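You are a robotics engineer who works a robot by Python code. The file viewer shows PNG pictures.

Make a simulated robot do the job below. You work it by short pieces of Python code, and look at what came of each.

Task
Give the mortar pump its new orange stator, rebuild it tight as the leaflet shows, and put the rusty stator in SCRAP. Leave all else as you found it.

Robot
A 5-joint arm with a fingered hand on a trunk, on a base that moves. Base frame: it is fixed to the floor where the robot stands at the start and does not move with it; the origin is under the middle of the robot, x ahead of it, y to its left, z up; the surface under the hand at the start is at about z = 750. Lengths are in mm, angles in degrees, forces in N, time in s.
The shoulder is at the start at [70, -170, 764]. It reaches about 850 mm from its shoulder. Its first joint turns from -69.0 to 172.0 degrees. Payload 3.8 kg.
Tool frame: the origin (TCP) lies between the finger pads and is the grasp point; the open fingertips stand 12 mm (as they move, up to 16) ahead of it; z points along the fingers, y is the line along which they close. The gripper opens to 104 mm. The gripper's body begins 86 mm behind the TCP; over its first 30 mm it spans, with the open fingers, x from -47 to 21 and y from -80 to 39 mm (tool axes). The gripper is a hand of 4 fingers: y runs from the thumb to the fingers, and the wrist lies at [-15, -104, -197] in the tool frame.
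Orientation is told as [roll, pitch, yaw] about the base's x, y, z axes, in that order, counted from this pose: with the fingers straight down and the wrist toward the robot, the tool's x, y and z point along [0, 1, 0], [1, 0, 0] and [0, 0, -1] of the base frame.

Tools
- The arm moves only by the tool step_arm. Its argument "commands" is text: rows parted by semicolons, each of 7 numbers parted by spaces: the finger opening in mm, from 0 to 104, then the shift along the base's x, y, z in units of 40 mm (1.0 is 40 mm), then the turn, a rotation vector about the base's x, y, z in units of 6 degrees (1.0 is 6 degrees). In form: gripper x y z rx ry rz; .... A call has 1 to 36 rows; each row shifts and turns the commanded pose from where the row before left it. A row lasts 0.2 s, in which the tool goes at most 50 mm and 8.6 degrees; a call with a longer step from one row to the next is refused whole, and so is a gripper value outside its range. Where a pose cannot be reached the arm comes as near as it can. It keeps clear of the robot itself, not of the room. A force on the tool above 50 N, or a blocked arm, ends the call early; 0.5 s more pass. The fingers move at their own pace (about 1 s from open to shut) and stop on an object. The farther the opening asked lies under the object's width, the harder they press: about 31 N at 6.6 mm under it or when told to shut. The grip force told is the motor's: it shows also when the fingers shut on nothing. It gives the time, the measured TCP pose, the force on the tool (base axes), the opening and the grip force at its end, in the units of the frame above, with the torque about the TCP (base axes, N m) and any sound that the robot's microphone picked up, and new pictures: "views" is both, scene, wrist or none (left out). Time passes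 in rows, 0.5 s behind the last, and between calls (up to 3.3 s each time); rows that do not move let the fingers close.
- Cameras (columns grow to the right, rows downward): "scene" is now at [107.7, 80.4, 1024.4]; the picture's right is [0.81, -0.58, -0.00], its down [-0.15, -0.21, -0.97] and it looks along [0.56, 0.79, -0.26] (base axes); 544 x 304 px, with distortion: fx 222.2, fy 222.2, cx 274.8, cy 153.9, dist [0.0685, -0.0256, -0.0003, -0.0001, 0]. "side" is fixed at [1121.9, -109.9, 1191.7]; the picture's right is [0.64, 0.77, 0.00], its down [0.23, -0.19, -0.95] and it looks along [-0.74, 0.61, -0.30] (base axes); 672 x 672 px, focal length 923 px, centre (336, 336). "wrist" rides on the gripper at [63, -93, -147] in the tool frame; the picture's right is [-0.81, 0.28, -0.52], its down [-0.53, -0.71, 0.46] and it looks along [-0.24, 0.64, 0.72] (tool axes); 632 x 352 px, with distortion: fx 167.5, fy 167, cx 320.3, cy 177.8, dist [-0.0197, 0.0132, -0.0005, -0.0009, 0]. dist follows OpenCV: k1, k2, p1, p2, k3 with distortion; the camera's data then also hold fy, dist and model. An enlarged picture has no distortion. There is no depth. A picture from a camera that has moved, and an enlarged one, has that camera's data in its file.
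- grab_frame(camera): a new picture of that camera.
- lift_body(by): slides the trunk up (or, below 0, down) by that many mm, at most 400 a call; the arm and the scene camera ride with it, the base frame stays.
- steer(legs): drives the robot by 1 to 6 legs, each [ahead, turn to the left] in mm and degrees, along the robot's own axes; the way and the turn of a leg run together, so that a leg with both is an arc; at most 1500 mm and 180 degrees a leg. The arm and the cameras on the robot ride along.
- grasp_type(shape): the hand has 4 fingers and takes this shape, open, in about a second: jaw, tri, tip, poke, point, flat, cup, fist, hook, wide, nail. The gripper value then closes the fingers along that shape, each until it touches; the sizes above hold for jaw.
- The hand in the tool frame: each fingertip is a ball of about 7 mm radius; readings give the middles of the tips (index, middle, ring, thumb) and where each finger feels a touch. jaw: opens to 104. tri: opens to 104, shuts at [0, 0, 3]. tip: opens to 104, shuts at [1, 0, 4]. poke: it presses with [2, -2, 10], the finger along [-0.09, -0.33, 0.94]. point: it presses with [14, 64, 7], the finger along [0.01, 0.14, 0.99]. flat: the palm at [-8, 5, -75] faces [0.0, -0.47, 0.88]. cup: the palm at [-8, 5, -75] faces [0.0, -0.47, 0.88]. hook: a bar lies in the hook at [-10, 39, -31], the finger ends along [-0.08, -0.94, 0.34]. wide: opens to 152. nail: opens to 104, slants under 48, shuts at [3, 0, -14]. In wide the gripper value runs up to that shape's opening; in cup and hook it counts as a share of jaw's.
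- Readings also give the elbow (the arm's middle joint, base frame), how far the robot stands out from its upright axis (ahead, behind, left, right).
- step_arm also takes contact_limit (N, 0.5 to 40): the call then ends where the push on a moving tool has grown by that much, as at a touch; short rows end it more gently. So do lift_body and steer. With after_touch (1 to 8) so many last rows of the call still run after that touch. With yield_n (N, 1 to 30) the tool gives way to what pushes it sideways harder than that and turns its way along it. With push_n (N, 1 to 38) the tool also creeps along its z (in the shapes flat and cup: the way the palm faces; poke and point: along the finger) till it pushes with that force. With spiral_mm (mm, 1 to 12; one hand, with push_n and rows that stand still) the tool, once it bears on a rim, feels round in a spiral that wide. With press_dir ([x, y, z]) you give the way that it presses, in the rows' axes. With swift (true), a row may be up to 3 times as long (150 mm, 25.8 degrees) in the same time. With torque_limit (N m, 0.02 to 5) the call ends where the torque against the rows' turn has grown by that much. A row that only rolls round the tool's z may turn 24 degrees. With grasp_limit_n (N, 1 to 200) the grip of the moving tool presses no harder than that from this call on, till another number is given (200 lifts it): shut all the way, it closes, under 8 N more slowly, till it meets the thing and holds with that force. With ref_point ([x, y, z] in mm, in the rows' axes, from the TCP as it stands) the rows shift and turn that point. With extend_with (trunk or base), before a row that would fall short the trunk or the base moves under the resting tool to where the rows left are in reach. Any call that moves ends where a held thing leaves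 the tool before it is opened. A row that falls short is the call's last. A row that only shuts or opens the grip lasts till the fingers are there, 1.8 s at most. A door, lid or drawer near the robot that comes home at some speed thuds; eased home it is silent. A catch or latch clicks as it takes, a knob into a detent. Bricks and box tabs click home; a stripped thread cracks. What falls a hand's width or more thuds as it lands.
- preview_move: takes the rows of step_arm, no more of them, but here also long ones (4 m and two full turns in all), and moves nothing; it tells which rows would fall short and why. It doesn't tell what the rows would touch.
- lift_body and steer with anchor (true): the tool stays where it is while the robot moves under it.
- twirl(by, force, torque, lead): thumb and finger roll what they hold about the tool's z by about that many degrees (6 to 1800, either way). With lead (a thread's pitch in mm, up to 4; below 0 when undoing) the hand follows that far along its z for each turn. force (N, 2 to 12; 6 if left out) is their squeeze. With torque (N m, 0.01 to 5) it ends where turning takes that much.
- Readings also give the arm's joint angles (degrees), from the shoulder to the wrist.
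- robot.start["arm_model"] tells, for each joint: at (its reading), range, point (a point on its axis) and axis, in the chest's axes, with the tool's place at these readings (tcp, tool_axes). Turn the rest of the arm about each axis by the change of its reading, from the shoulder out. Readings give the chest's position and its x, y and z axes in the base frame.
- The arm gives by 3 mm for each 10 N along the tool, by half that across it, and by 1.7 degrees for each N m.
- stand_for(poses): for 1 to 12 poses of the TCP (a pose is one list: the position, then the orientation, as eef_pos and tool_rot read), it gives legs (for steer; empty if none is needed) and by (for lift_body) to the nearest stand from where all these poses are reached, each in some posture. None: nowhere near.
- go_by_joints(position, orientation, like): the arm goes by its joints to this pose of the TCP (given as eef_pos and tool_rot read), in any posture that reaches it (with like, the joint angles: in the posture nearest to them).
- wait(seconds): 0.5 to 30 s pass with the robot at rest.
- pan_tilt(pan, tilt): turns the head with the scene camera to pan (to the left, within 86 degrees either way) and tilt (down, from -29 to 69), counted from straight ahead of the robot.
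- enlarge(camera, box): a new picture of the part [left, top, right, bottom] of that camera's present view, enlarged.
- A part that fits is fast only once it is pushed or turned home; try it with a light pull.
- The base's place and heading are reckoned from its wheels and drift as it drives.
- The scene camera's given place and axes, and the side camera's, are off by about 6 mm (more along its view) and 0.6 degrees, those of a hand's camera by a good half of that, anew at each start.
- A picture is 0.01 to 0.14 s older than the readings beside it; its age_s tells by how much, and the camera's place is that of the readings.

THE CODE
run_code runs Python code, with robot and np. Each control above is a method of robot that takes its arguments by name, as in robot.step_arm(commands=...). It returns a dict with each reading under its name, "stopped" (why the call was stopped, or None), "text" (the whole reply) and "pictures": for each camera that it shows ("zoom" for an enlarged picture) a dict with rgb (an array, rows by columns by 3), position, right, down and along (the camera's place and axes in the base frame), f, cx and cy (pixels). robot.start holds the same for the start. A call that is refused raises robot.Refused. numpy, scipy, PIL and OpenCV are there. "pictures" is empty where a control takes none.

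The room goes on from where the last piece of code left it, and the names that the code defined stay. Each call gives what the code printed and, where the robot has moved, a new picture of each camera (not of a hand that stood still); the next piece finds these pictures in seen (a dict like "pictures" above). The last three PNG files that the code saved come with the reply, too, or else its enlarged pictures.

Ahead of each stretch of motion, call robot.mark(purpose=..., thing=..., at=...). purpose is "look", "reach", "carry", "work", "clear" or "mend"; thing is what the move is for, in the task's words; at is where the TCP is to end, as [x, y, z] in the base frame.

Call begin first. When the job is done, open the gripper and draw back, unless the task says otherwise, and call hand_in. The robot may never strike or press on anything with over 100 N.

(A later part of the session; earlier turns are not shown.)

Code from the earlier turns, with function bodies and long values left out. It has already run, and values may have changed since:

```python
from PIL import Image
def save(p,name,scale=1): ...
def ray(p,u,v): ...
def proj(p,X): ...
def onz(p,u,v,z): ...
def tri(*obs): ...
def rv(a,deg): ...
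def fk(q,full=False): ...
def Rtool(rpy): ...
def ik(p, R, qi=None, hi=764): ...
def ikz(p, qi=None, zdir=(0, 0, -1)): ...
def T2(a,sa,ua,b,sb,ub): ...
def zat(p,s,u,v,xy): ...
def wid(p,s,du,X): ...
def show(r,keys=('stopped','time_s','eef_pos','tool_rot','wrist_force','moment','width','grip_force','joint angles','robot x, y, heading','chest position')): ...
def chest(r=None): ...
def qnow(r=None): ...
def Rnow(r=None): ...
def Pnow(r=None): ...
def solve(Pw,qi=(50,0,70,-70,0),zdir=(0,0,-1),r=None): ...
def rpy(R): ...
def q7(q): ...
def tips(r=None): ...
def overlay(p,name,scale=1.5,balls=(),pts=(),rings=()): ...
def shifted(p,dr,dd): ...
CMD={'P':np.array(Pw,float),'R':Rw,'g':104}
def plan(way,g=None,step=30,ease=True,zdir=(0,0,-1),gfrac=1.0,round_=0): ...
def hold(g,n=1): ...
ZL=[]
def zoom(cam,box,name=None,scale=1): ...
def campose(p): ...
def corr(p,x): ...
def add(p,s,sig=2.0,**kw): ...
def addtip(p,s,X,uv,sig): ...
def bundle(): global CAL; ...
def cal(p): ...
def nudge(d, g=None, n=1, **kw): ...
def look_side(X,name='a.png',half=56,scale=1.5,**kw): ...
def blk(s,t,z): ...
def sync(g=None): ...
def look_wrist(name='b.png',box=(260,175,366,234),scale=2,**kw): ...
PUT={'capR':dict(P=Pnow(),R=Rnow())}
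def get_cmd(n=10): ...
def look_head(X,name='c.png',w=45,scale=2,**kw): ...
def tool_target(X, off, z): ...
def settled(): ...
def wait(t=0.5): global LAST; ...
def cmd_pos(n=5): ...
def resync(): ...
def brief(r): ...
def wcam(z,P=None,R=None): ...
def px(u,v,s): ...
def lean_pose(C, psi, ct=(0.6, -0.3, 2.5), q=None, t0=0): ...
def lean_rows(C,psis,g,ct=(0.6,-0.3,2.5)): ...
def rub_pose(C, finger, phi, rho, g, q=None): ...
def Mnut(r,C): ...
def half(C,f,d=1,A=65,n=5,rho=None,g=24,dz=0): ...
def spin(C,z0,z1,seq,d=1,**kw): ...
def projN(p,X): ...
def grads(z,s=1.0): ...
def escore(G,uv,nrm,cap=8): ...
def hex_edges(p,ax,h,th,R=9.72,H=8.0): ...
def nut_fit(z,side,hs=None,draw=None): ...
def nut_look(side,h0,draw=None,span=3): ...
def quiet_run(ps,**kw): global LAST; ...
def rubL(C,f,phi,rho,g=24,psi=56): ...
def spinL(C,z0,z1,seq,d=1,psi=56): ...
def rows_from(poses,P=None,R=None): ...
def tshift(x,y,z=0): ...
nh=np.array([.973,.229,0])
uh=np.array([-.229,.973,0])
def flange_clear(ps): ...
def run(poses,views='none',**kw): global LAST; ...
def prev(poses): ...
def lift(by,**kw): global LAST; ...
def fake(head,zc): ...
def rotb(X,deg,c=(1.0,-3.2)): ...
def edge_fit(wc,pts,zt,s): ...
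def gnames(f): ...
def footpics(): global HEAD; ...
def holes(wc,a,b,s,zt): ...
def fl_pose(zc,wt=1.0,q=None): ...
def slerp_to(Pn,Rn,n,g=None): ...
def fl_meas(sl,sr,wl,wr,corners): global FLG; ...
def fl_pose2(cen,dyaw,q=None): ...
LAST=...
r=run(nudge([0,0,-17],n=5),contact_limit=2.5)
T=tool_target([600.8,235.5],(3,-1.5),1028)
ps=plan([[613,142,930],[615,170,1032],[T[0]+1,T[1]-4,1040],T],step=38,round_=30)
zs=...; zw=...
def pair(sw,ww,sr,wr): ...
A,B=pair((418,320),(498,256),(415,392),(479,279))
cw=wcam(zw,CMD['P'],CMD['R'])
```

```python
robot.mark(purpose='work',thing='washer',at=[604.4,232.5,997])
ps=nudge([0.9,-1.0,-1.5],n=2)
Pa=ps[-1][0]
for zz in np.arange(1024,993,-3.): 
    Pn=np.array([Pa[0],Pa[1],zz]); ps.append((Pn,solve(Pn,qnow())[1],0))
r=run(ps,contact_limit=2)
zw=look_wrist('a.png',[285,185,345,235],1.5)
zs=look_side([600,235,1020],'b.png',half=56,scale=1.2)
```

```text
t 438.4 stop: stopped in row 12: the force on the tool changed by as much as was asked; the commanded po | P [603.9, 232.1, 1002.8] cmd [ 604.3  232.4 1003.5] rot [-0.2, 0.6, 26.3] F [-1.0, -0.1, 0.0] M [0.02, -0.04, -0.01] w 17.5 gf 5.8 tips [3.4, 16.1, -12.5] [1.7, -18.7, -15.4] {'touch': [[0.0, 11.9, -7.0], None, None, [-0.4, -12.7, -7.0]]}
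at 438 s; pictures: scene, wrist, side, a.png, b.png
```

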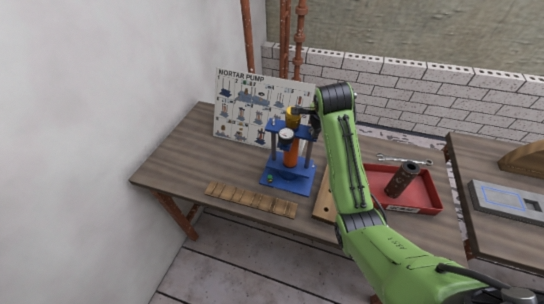

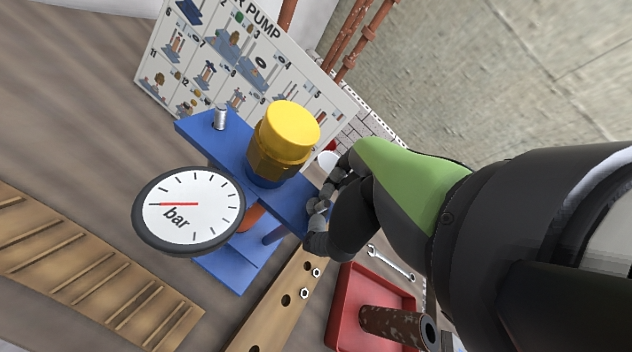

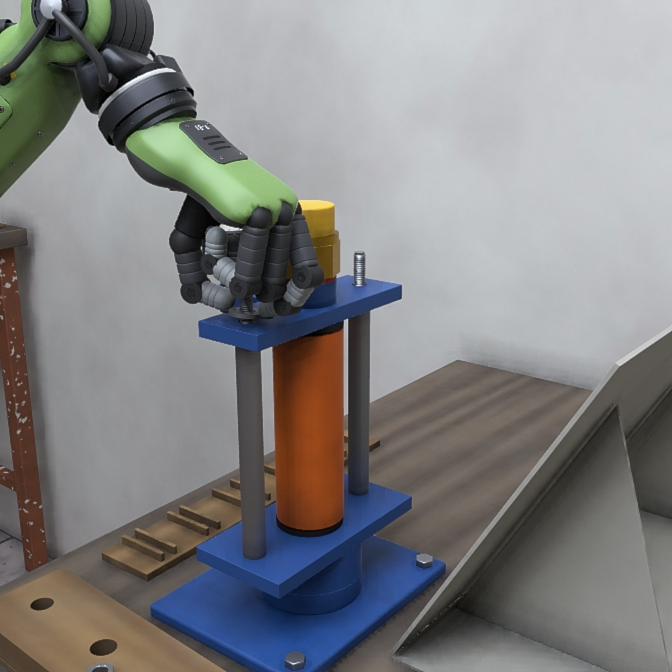

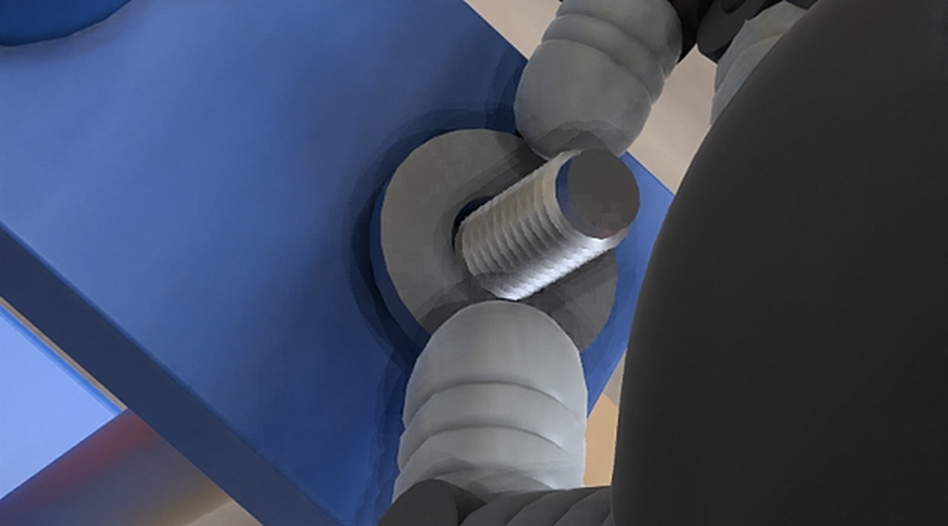

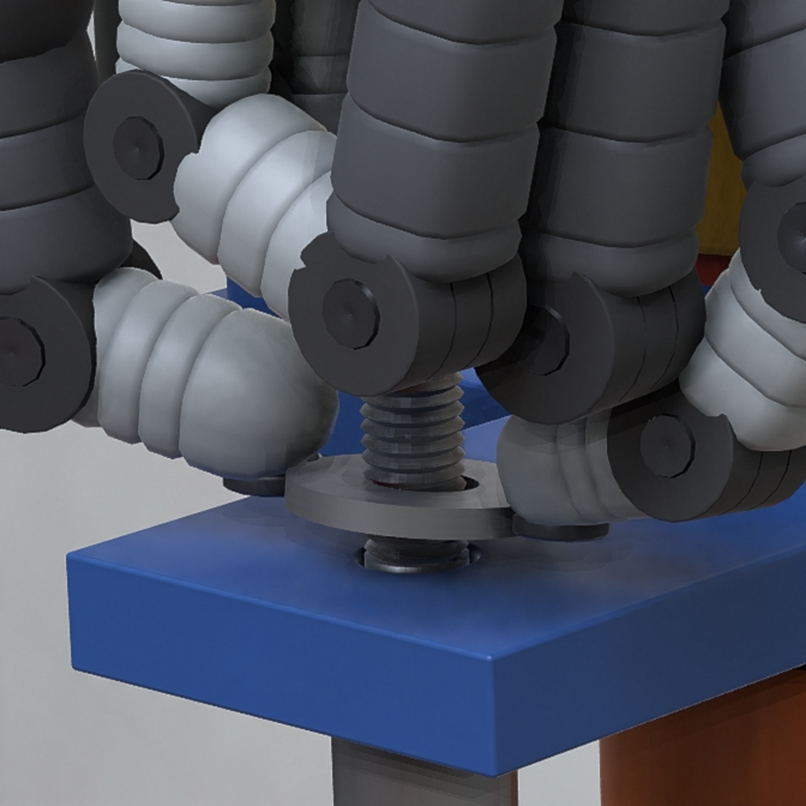

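```python
r=run(nudge([-0.3,-0.7,-8],n=3),contact_limit=3)
robot.mark(purpose='clear',thing='washer',at=[604,232,1040])
run(hold(34,1))
zw=look_wrist('a.png',[285,185,345,235],1.5)
zs=look_side([600,235,1020],'b.png',half=56,scale=1.2)
```

```text
t 439.7 stop: stopped in row 3: the force on the tool changed by as much as was asked; the commanded pos | P [604.5, 231.2, 999.2] cmd [604.1 232.1 998.2] rot [-0.2, 0.5, 26.3] F [-0.2, 0.2, 1.0] M [0.04, -0.01, 0.01] w 17.8 gf 5.0 tips [3.4, 16.1, -12.5] [1.7, -18.7, -15.4] {'touch': [[0.9, 12.2, -7.6], None, None, [-0.4, -11.9, -7.4]]}
t 441.2 stop:  | P [604.7, 231.1, 998.8] cmd [604.1 232.1 998.2] rot [-0.5, 0.4, 26.2] F [0.5, -0.4, -0.2] M [-0.01, 0.04, 0.02] w 34.8 gf 0.0 tips [2.6, 24.6, -13.4] [1.8, -24.6, -14.6] {'mean force': [-0.14, 0.04, 0.18]}
at 441 s; pictures: scene, wrist, side, a.png, b.png
```

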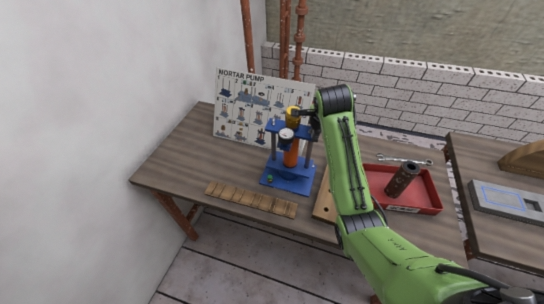

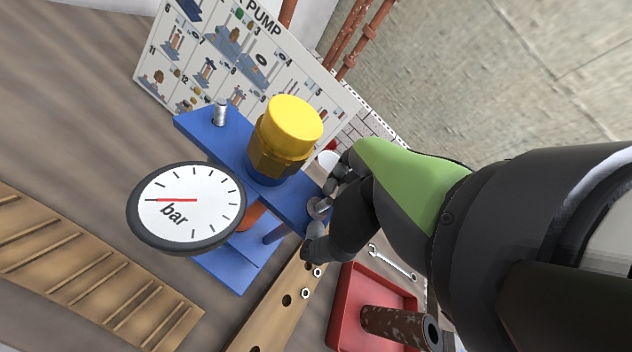

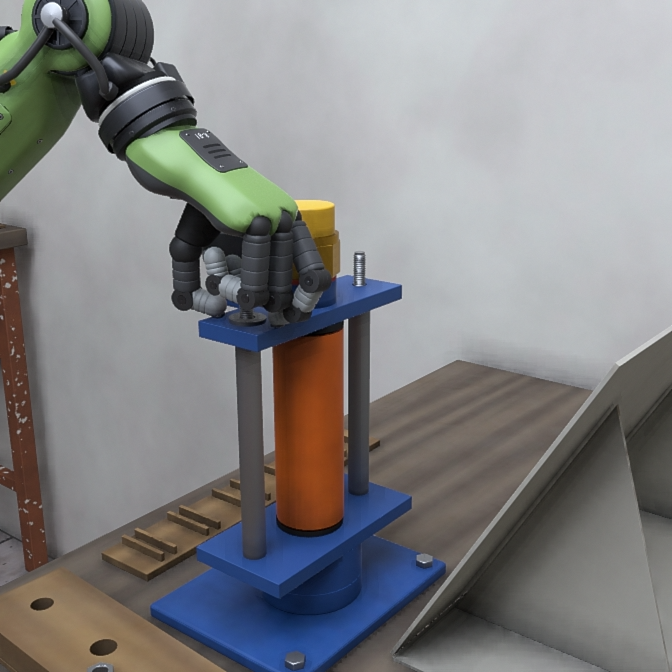

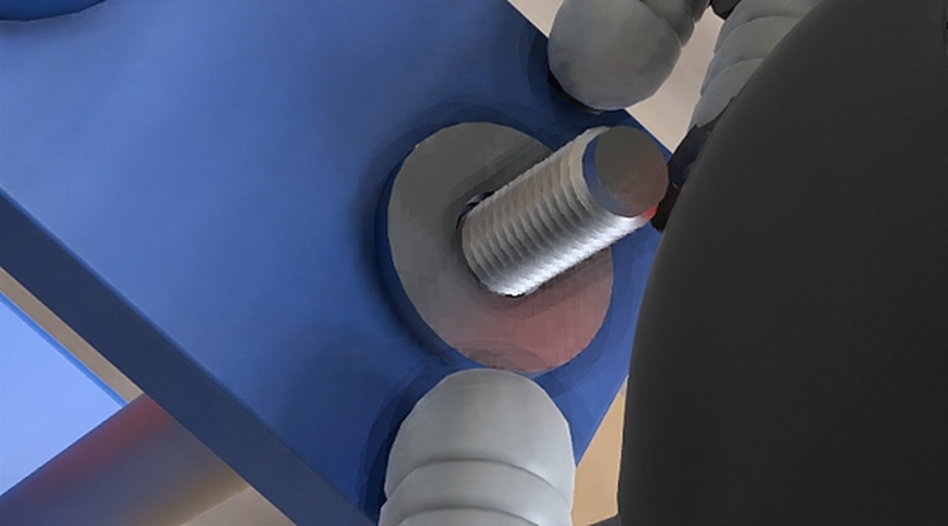

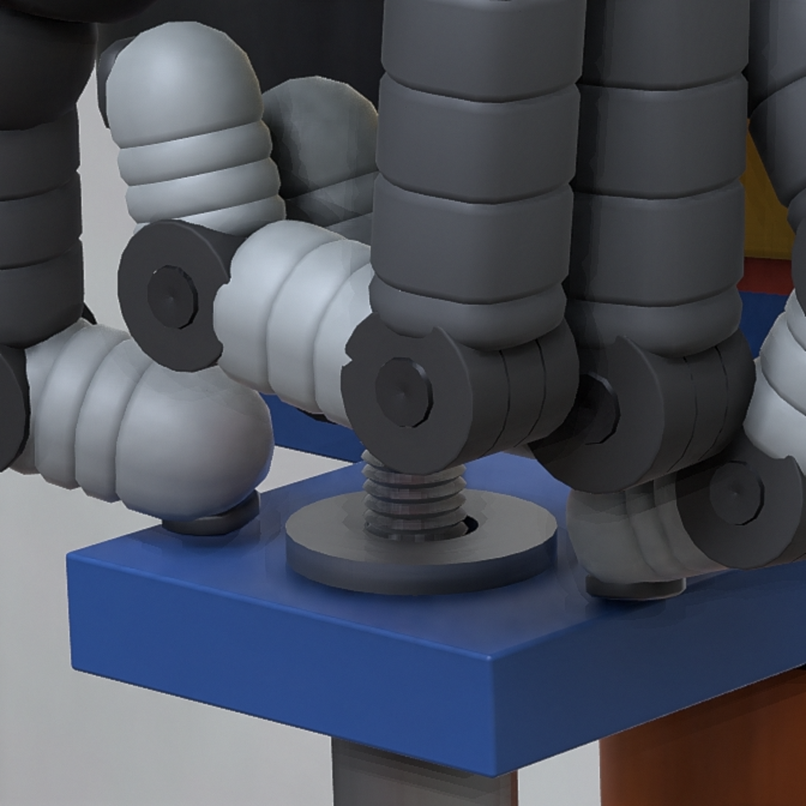

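```python
W=PUT['wL']['cmd']; print(W)
def cam_clear(ps):
    out=[]
    for P_,R_,g in ps:
        c_=P_+R_@np.array([63,-93,-147.]); rel=c_-np.array([586,298.5,0]); 
        dn=max(abs(rel@nh)-27,0); du=max(abs(rel@uh)-84,0); dv=max(abs(c_[2]-999)-6,0); out.append(round(np.sqrt(dn*dn+du*du+dv*dv)))
    return out
ps=plan([[604.1,231.6,1040],[640,180,1035],[690,125,930],[690,126,830],[687.5,150,800],[W[0],W[1],790]],g=36,step=38,round_=25)
for p,c_ in zip(ps,cam_clear(ps)): print(p[0],c_,end=' | ')
print()
if prev(ps):
    robot.mark(purpose='reach',thing='washer',at=[float(v) for v in W])
    run(ps)
    zw=look_wrist('a.png',[260,175,366,264],1.5)
    zs=look_side([600,235,1020],'b.png',half=56,scale=1.2)
```

```text
[686.5 156.9 773.6]
[ 604.1  232.  1008.5] 168 | [ 604.2  231.6 1022. ] 180 | [ 609.8  223.5 1037.1] 192 | [ 624.7  201.9 1037.1] 188 | [ 643.1  177.1 1025.6] 172 | [659.1 159.  994.9] 138 | [675.6 140.8 960.2] 103 | [688.6 126.6 922.8] 70 | [690.  125.5 883.7] 40 | [690.  125.8 850.2] 33 | [689.4 131.7 824.7] 38 | [688.3 142.8 809.1] 44 | [687.3 151.  798.4] 51 | [686.5 156.9 790. ] 58 | 
every row is in reach
t 444.5 stop:  | P [686.1, 156.7, 790.5] cmd [686.5 156.9 790. ] rot [0.1, -0.4, 13.9] F [-0.1, -0.7, -0.4] M [0.04, 0.0, -0.01] w 35.9 gf 0.1 tips [1.9, 25.4, -14.2] [1.8, -26.5, -15.3] {}
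at 444 s; pictures: scene, wrist, side, a.png, b.png
```

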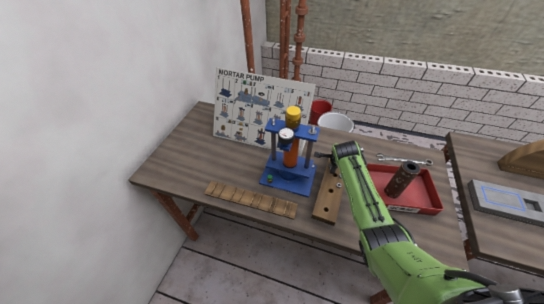

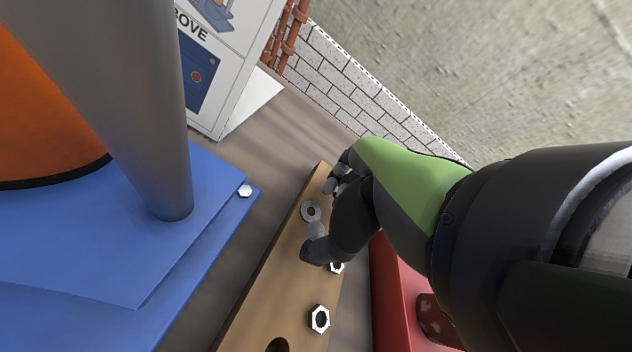

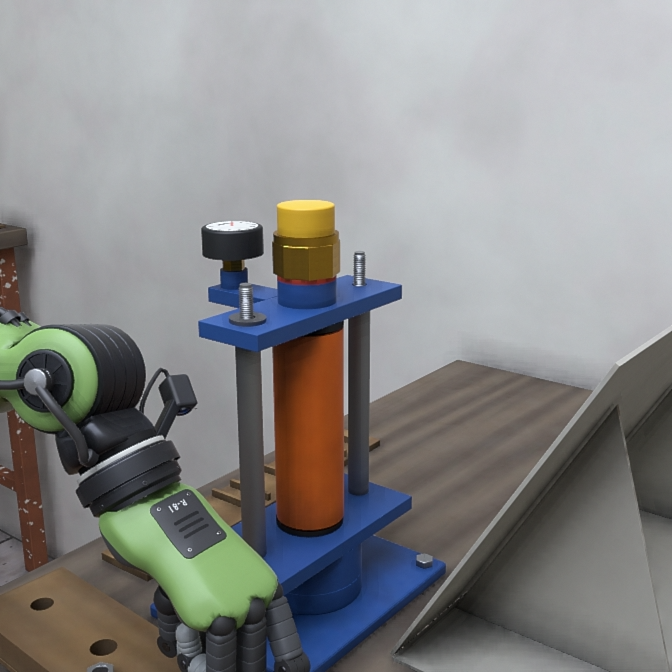

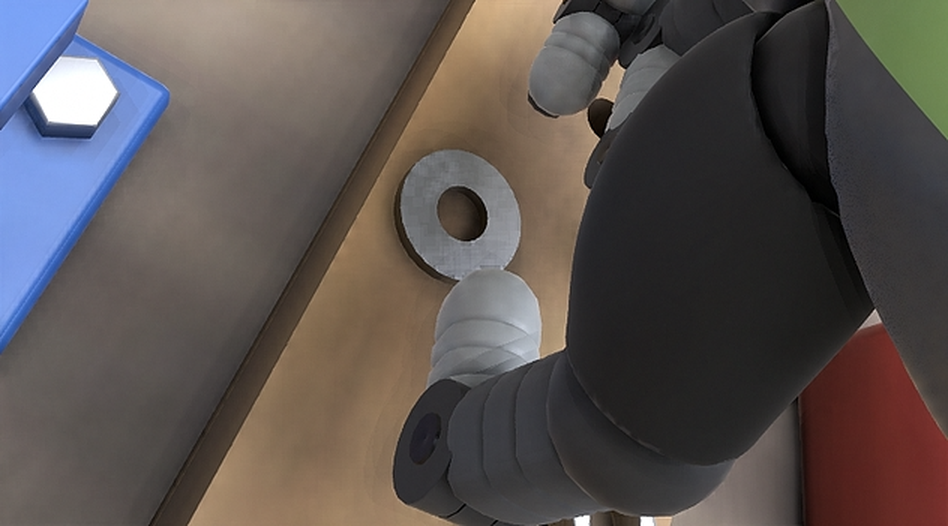

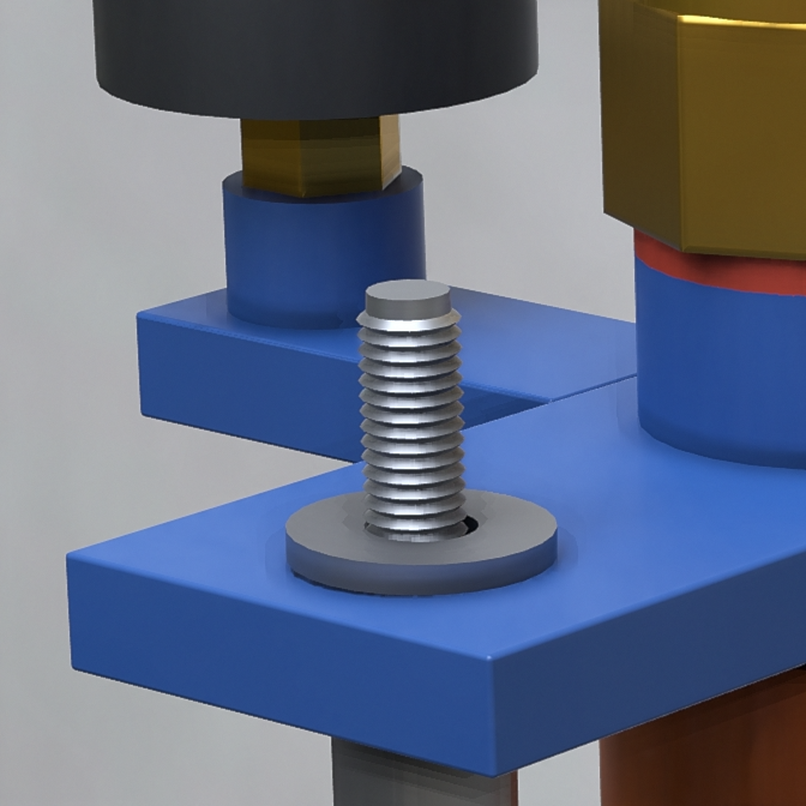

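```python
wc=wcam(zw); c_=onz(wc,*px(462,214,1.5),6); print(c_,edge_fit(wc,[(399,200),(445,150),(521,225),(430,265)],6,1.5))
XW=CMD['P']+CMD['R']@c_; T=tool_target(XW,(3.5,-0.5),773.5); print(T)
d_=T-CMD['P']
ps=nudge([d_[0],d_[1],-6],n=2); Pa=ps[-1][0]
for zz in (781,778,775,772,769):
    Pn=np.array([Pa[0],Pa[1],zz]); ps.append((Pn,solve(Pn,qnow())[1],36))
r=run(ps,contact_limit=2.5)
if r['stopped'] and CMD['P'][2]<775.5:
    run(hold(0),grasp_limit_n=5,push_n=3)
    print(LAST['fingertips'],LAST.get('touch'))
    run(nudge([0,0,20],n=3))
zw=look_wrist('a.png',[260,175,366,264],1.5)
overlay(wcam(zw),'a.png',1.5,rings=[((3.5,-0.5,-10),13),((3.5,-0.5,-10),5.5)])
z1=look_side([600.6,235.5,1008],None,half=56)
Image.fromarray(z1['rgb']).crop((196,236,476,436)).resize((1120,800),Image.LANCZOS).save('b.png')
for i,z_ in enumerate(ZL):
    if z_['cam']=='side' and 200<z_['read'].get('time_s',0)<240: print(i,z_['read']['time_s'],z_['f'],z_['read']['eef_pos'])
```

```text
[3.6 1.1 6. ] (array([3.6, 1.3]), np.float64(12.897163174920532))
[688.1 157.4 773.5]
t 446.6 stop: stopped in row 7: the force on the tool changed by as much as was asked; the commanded pos | P [689.7, 158.2, 772.3] cmd [688.2 157.6 773. ] rot [0.1, -0.2, 14.5] F [1.1, -0.1, 0.4] M [0.03, 0.0, -0.02] w 36.0 gf 0.1 tips [1.9, 25.4, -14.2] [1.8, -26.5, -15.3] {'touch': [[4.6, 20.4, -7.1], None, None, None]}
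t 448.6 stop:  | P [687.2, 158.3, 773.7] cmd [687.8 157.8 771.3] rot [0.1, -0.3, 14.5] F [-0.8, -0.3, 4.5] M [0.01, 0.01, -0.02] w 19.0 gf 5.2 tips [3.3, 16.1, -14.0] [3.7, -18.2, -14.9] {'touch': [[3.5, 11.1, -8.4], None, None, [-0.4, -13.0, -8.1]]}
[[3.3, 16.1, -14.0], [-8.8, -4.0, -56.2], [-24.3, -7.6, -63.5], [3.7, -18.2, -14.9]] [[3.5, 11.1, -8.4], None, None, [-0.4, -13.0, -8.1]]
t 449.6 stop:  | P [688.5, 157.4, 792.5] cmd [687.8 157.8 791.3] rot [-0.1, -0.2, 13.9] F [0.7, 0.2, 0.5] M [0.03, -0.02, 0.0] w 18.5 gf 4.5 tips [2.7, 16.0, -13.4] [3.7, -18.2, -14.9] {'touch': [[0.8, 11.7, -8.5], None, None, [0.4, -12.1, -7.0]]}
63 201.7 5538.9 [550.0, 359.1, 1021.1]
64 205.1 5538.9 [571.9, 359.8, 1025.5]
65 206.3 5538.9 [573.7, 361.5, 1046.6]
69 218.2 4431.1 [601.4, 234.8, 1035.8]
72 222.2 4431.1 [604.2, 230.0, 995.6]
73 224.2 5538.9 [603.7, 230.5, 995.9]
74 225.0 5538.9 [603.2, 230.4, 1005.5]
76 226.1 5538.9 [603.3, 229.8, 1029.6]
80 237.3 5538.9 [575.6, 357.1, 1030.6]
at 450 s; pictures: scene, wrist, side, a.png, b.png
```

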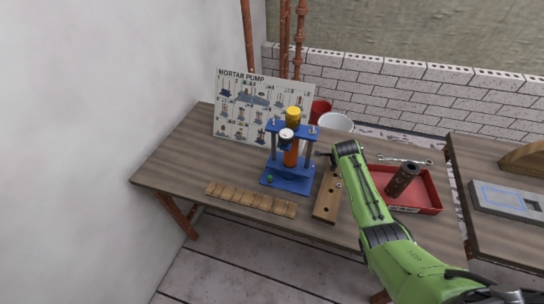

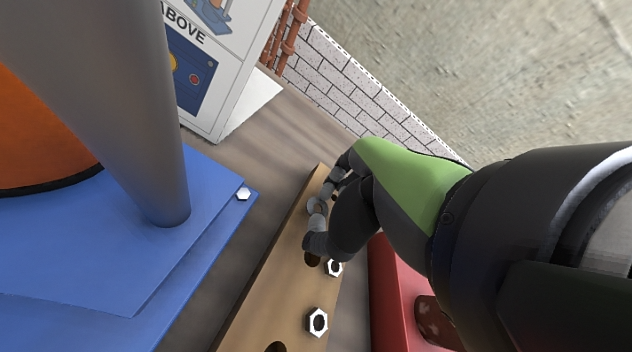

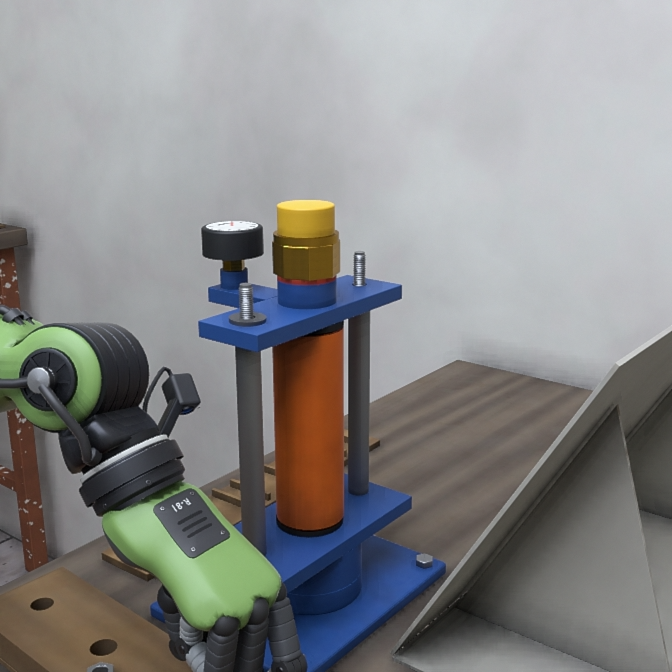

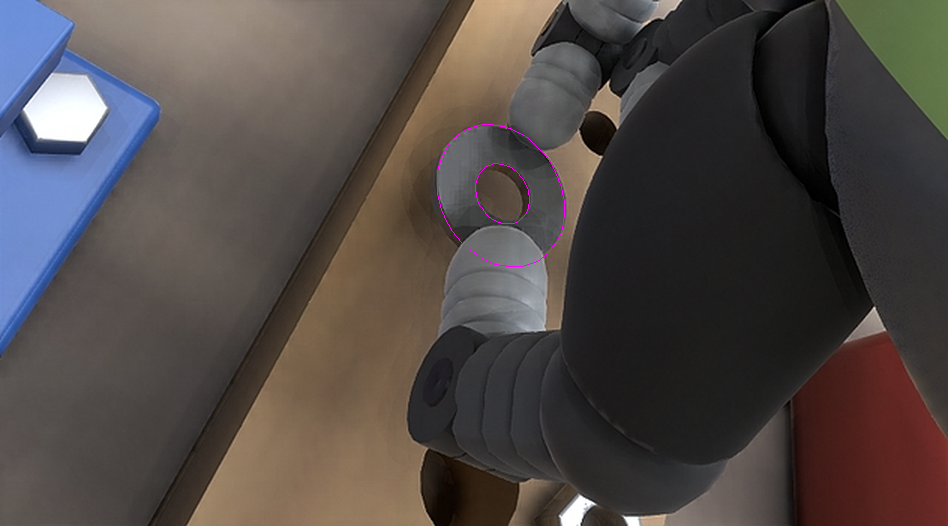

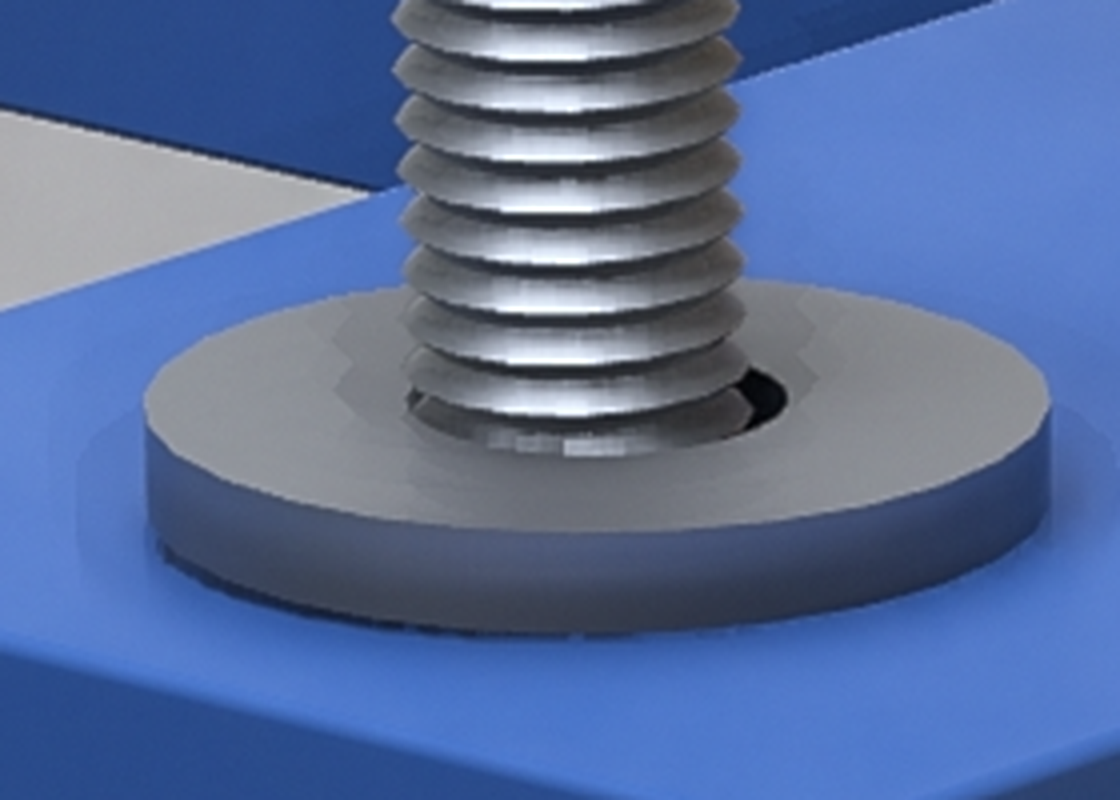

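```python
def crop_at(z_,X,hw,hh,name,k=4):
    c_=cal(z_); u=proj(c_,X); s=z_['f']/5538.9
    im=Image.fromarray(z_['rgb']).transform((int(2*hw*k),int(2*hh*k)),Image.AFFINE,(s/k,0,u[0]+0.5-hw*s,0,s/k,u[1]+0.5-hh*s),Image.BICUBIC)
    if name: im.save(name)
    return im
X_=[600.6,235.5,1016]
i0=crop_at(ZL[69],X_,140,170,None,2); i1=crop_at(z1,X_,140,170,None,2)
im=Image.new('RGB',(1120,680)); im.paste(i0,(0,0)); im.paste(i1,(560,0)); im.save('a.png')
for i,z_ in enumerate(ZL):
    if z_['cam']=='side' and 100<z_['read'].get('time_s',0)<200: print(i,z_['read']['time_s'],z_['f'],z_['read']['eef_pos'])
```

```text
38 105.9 5538.9 [601.4, 233.5, 1017.6]
39 107.9 5538.9 [593.5, 222.9, 1018.0]
40 109.7 5538.9 [590.7, 235.7, 1018.4]
41 110.4 5538.9 [588.0, 237.4, 1017.2]
42 118.2 5538.9 [582.2, 242.4, 1019.3]
43 120.3 5538.9 [617.8, 224.8, 1017.4]
44 122.5 5538.9 [583.0, 243.5, 1019.0]
45 124.8 5538.9 [618.6, 224.8, 1019.8]
46 127.0 5538.9 [582.8, 243.0, 1021.0]
47 133.9 5538.9 [584.8, 244.4, 1022.5]
48 140.8 5538.9 [585.4, 242.9, 1024.3]
49 147.9 5538.9 [585.9, 243.8, 1022.3]
50 150.9 5538.9 [602.1, 233.4, 1026.3]
51 152.9 5538.9 [601.4, 234.3, 1047.0]
55 164.3 5538.9 [570.1, 362.2, 1020.1]
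57 169.4 5538.9 [570.0, 362.2, 1018.1]
58 175.2 5538.9 [551.1, 359.7, 1017.7]
59 178.7 5538.9 [550.2, 358.9, 1018.4]
60 185.2 5538.9 [549.9, 358.8, 1016.9]
61 191.7 5538.9 [550.6, 357.7, 1019.4]
62 198.2 5538.9 [550.5, 357.4, 1019.9]
at 450 s; pictures: a.png
```

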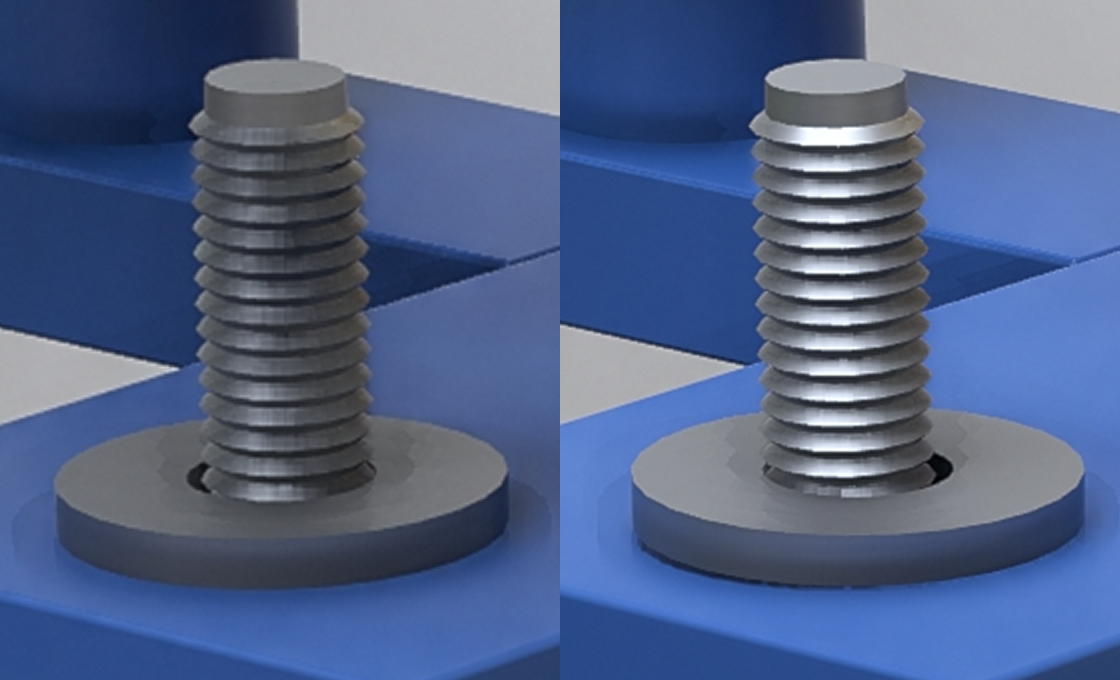

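```python
T=tool_target([572.0,361.5],(3.5,-0.5),1028); print(T)
ps=plan([[690,128,825],[690,125,930],[658,188,1082],[592,298,1098],[T[0],T[1],1092],T],step=40,round_=30)
for p,c_ in zip(ps,cam_clear(ps)): print(p[0],c_,end=' | ')
print()
if prev(ps):
    robot.mark(purpose='carry',thing='washer',at=[float(T[0]),float(T[1]),997])
    run(ps)
    zw=look_wrist('a.png',[285,185,345,235],1.5)
    zs=look_side([571.7,362,1030],'b.png',half=56,scale=1.2)
```

```text
[ 574.9  359.5 1028. ]
[688.4 150.4 799.7] 50 | [689.  141.8 809.6] 44 | [689.6 132.8 823.7] 38 | [690.  127.6 844.9] 32 | [690.  126.6 872.6] 34 | [689.9 125.9 906.4] 56 | [686.5 131.9 944.9] 90 | [678.4 147.8 984.9] 127 | [ 669.5  165.3 1027.2] 169 | [ 659.3  185.  1069.1] 212 | [ 638.2  221.1 1086.8] 232 | [ 615.8  258.3 1092.2] 242 | [ 596.7  292.4 1096.1] 249 | [ 584.9  324.  1095.4] 251 | [ 577.8  349.2 1087.8] 244 | [ 575.1  358.9 1069.1] 227 | [ 574.9  359.5 1052.3] 211 | [ 574.9  359.5 1039.2] 199 | [ 574.9  359.5 1028. ] 189 | 
every row is in reach
t 453.8 stop:  | P [574.2, 358.0, 1028.1] cmd [ 574.9  359.5 1028. ] rot [0.0, 0.1, 47.4] F [-1.1, 0.4, -0.2] M [0.01, -0.04, 0.02] w 18.0 gf 5.1 tips [3.7, 16.3, -13.9] [2.6, -18.1, -13.7] {'touch': [[-1.0, 11.2, -8.1], None, None, [-0.1, -13.1, -6.7]]}
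at 454 s; pictures: scene, wrist, side, a.png, b.png
```

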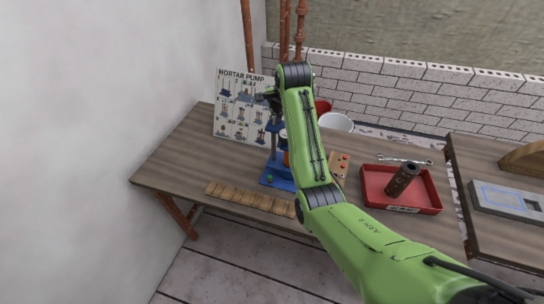

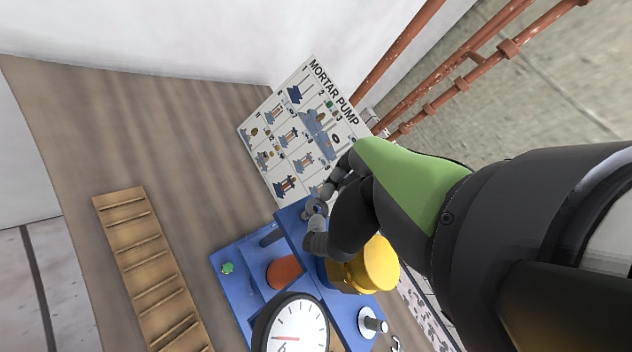

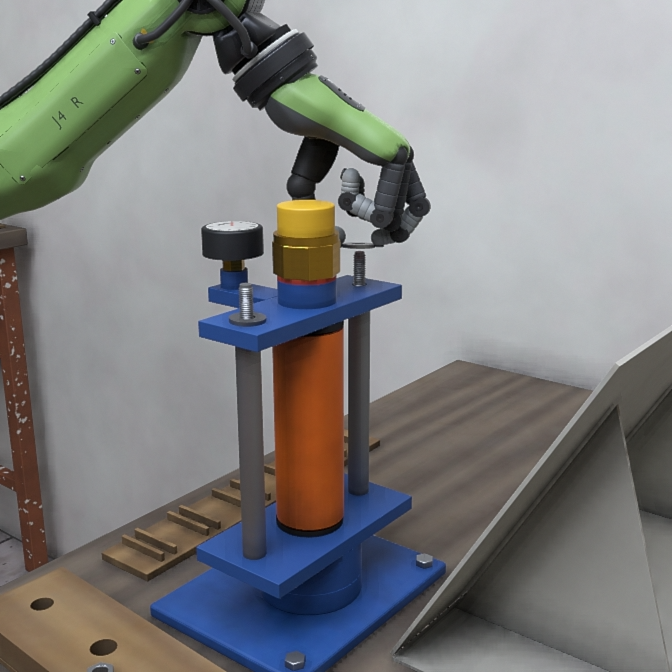

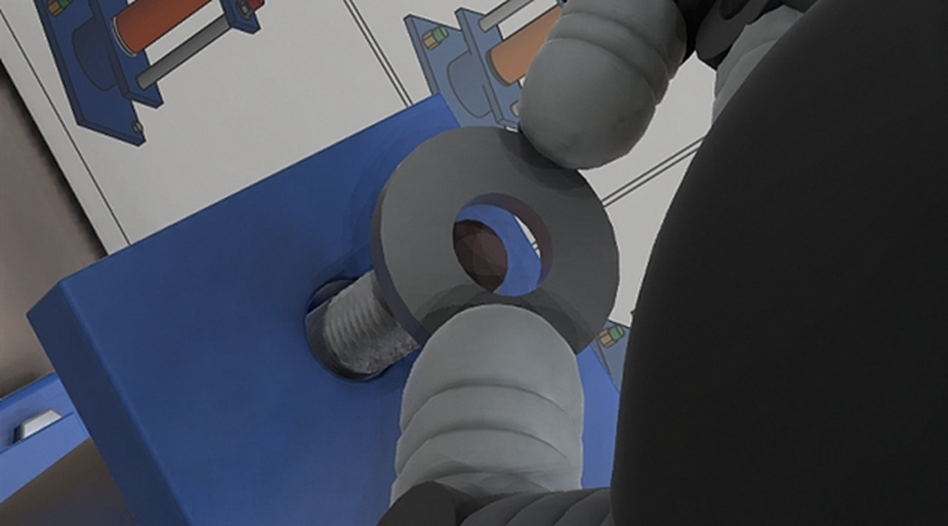

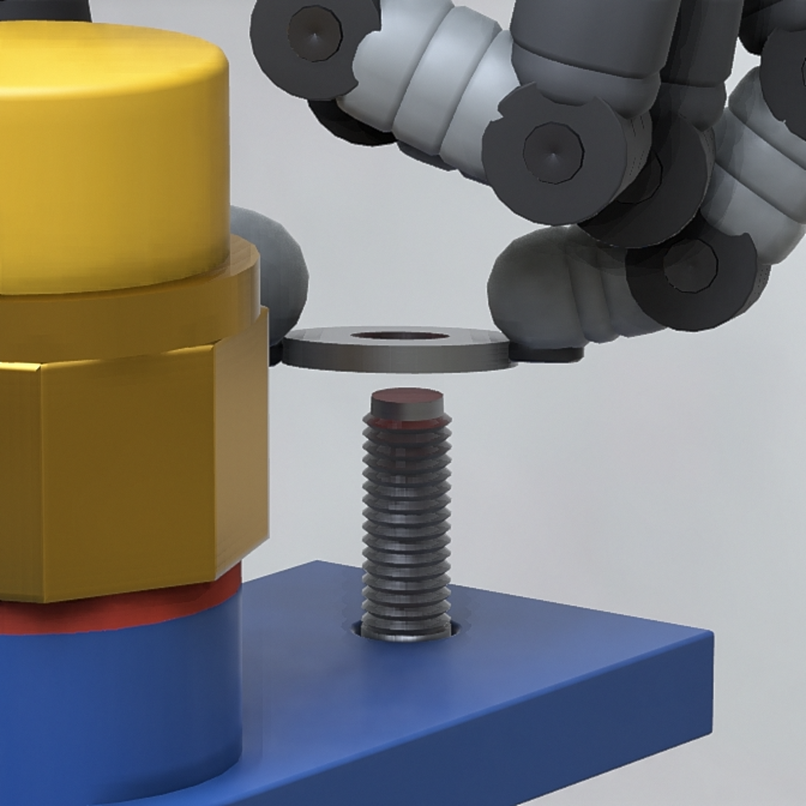

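```python
A,B=pair((400,336),(503,245),(407,396),(474,257))
d_=B-A; d_[:2]+=-0.2*np.array([0.83,-0.55])   # hole's lower rim lies a little toward the side camera (tilt)
robot.mark(purpose='work',thing='washer',at=[float(CMD['P'][0]+d_[0]),float(CMD['P'][1]+d_[1]),997])
ps=nudge([d_[0],d_[1],-1.5],n=2); Pa=ps[-1][0]
for zz in np.arange(1024,1000,-3.8): 
    Pn=np.array([Pa[0],Pa[1],zz]); ps.append((Pn,solve(Pn,qnow())[1],0))
r=run(ps,contact_limit=2.5)
zw=look_wrist('a.png',[285,185,345,235],1.5)
zs=look_side([571.7,362,1020],'b.png',half=56,scale=1.2)
```

```text
part [ 571.9  361.2 1037.4] [0.1, 0.1] rod [ 572.6  361.9 1030.9] [0.3, 0.3] shift [ 0.7  0.7 -6.6]
t 455.4 stop: stopped in row 5: the force on the tool changed by as much as was asked; the commanded pos | P [575.1, 359.7, 1023.5] cmd [ 575.3  360.2 1023.7] rot [0.0, 0.1, 47.4] F [1.0, 0.2, -0.5] M [-0.01, 0.01, -0.03] w 18.0 gf 5.3 tips [3.7, 16.3, -13.9] [1.9, -18.4, -13.8] {'touch': [[-0.1, 10.4, -8.5], None, None, [-0.1, -12.6, -6.8]]}
at 455 s; pictures: scene, wrist, side, a.png, b.png
```

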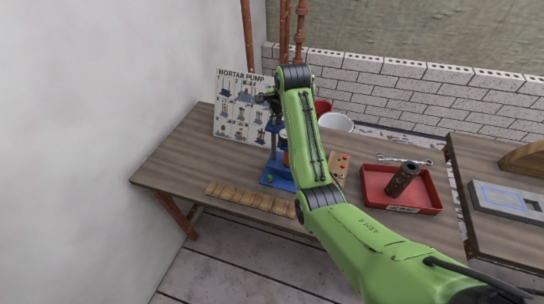

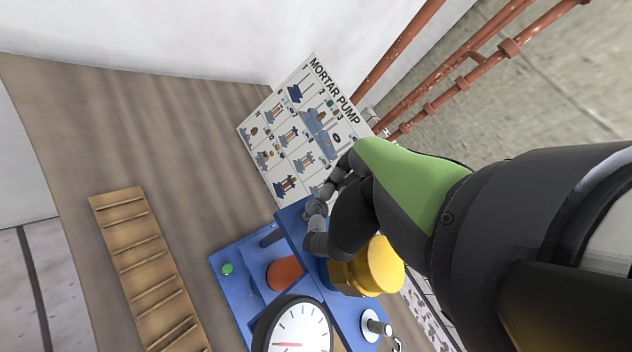

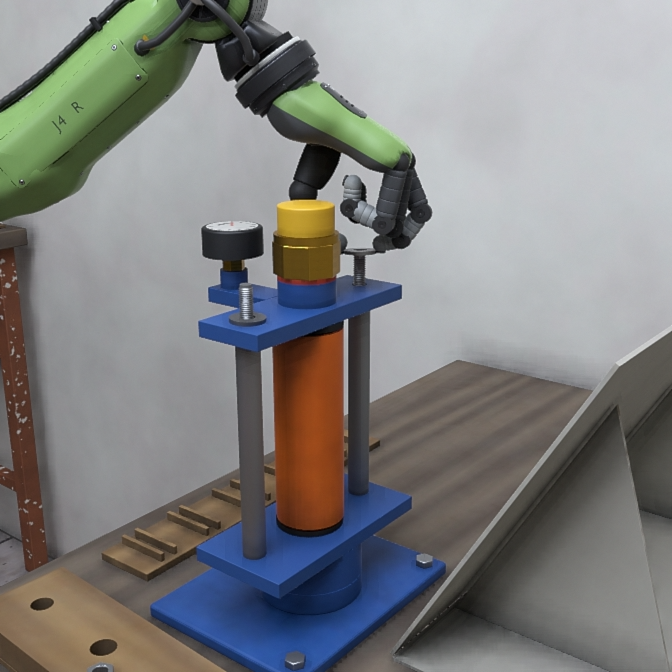

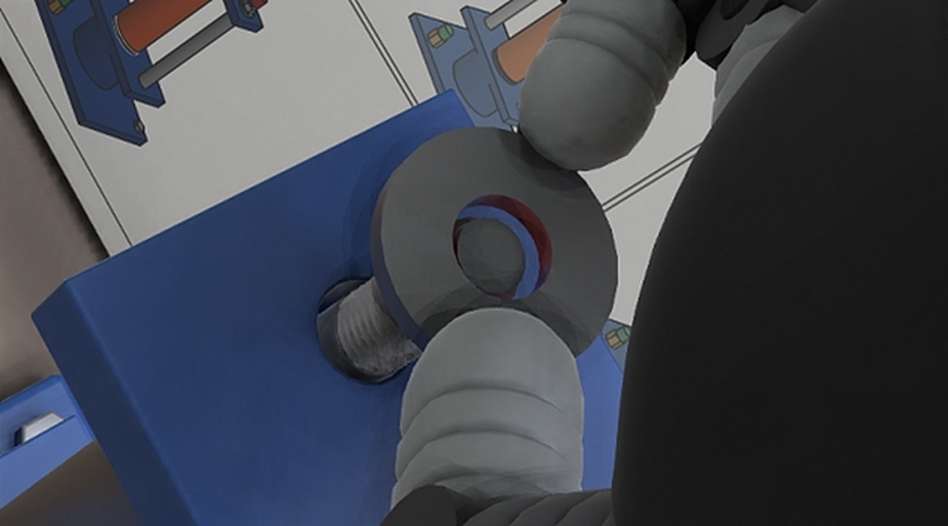

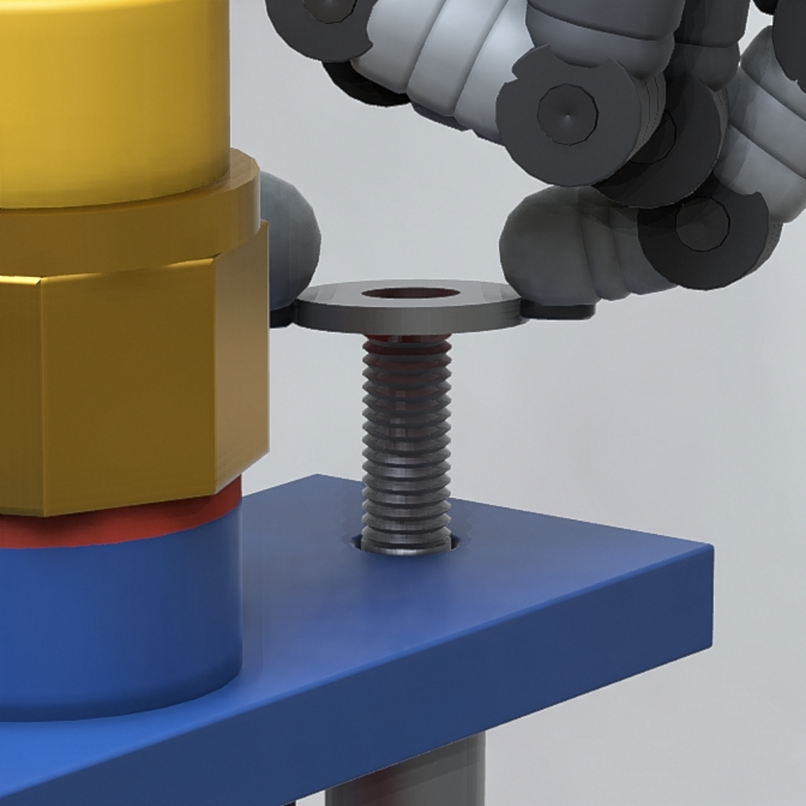

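```python
ps=nudge([-0.35,-0.45,0],n=1); Pa=ps[-1][0]
for zz in np.arange(1022,1000,-3.0): 
    Pn=np.array([Pa[0],Pa[1],zz]); ps.append((Pn,solve(Pn,qnow())[1],0))
r=run(ps,contact_limit=3)
zw=look_wrist('a.png',[285,185,345,235],1.5)
zs=look_side([571.7,362,1020],'b.png',half=56,scale=1.2)
```

```text
t 457.5 stop:  | P [576.0, 358.4, 1002.4] cmd [ 574.9  359.7 1001. ] rot [0.0, 0.1, 47.4] F [0.0, -0.3, -0.6] M [-0.01, 0.0, -0.01] w 18.7 gf 4.9 tips [3.7, 16.3, -13.9] [1.5, -17.3, -13.7] {'touch': [[-0.8, 12.4, -8.2], None, None, [0.2, -12.0, -6.7]]}
at 458 s; pictures: scene, wrist, side, a.png, b.png
```

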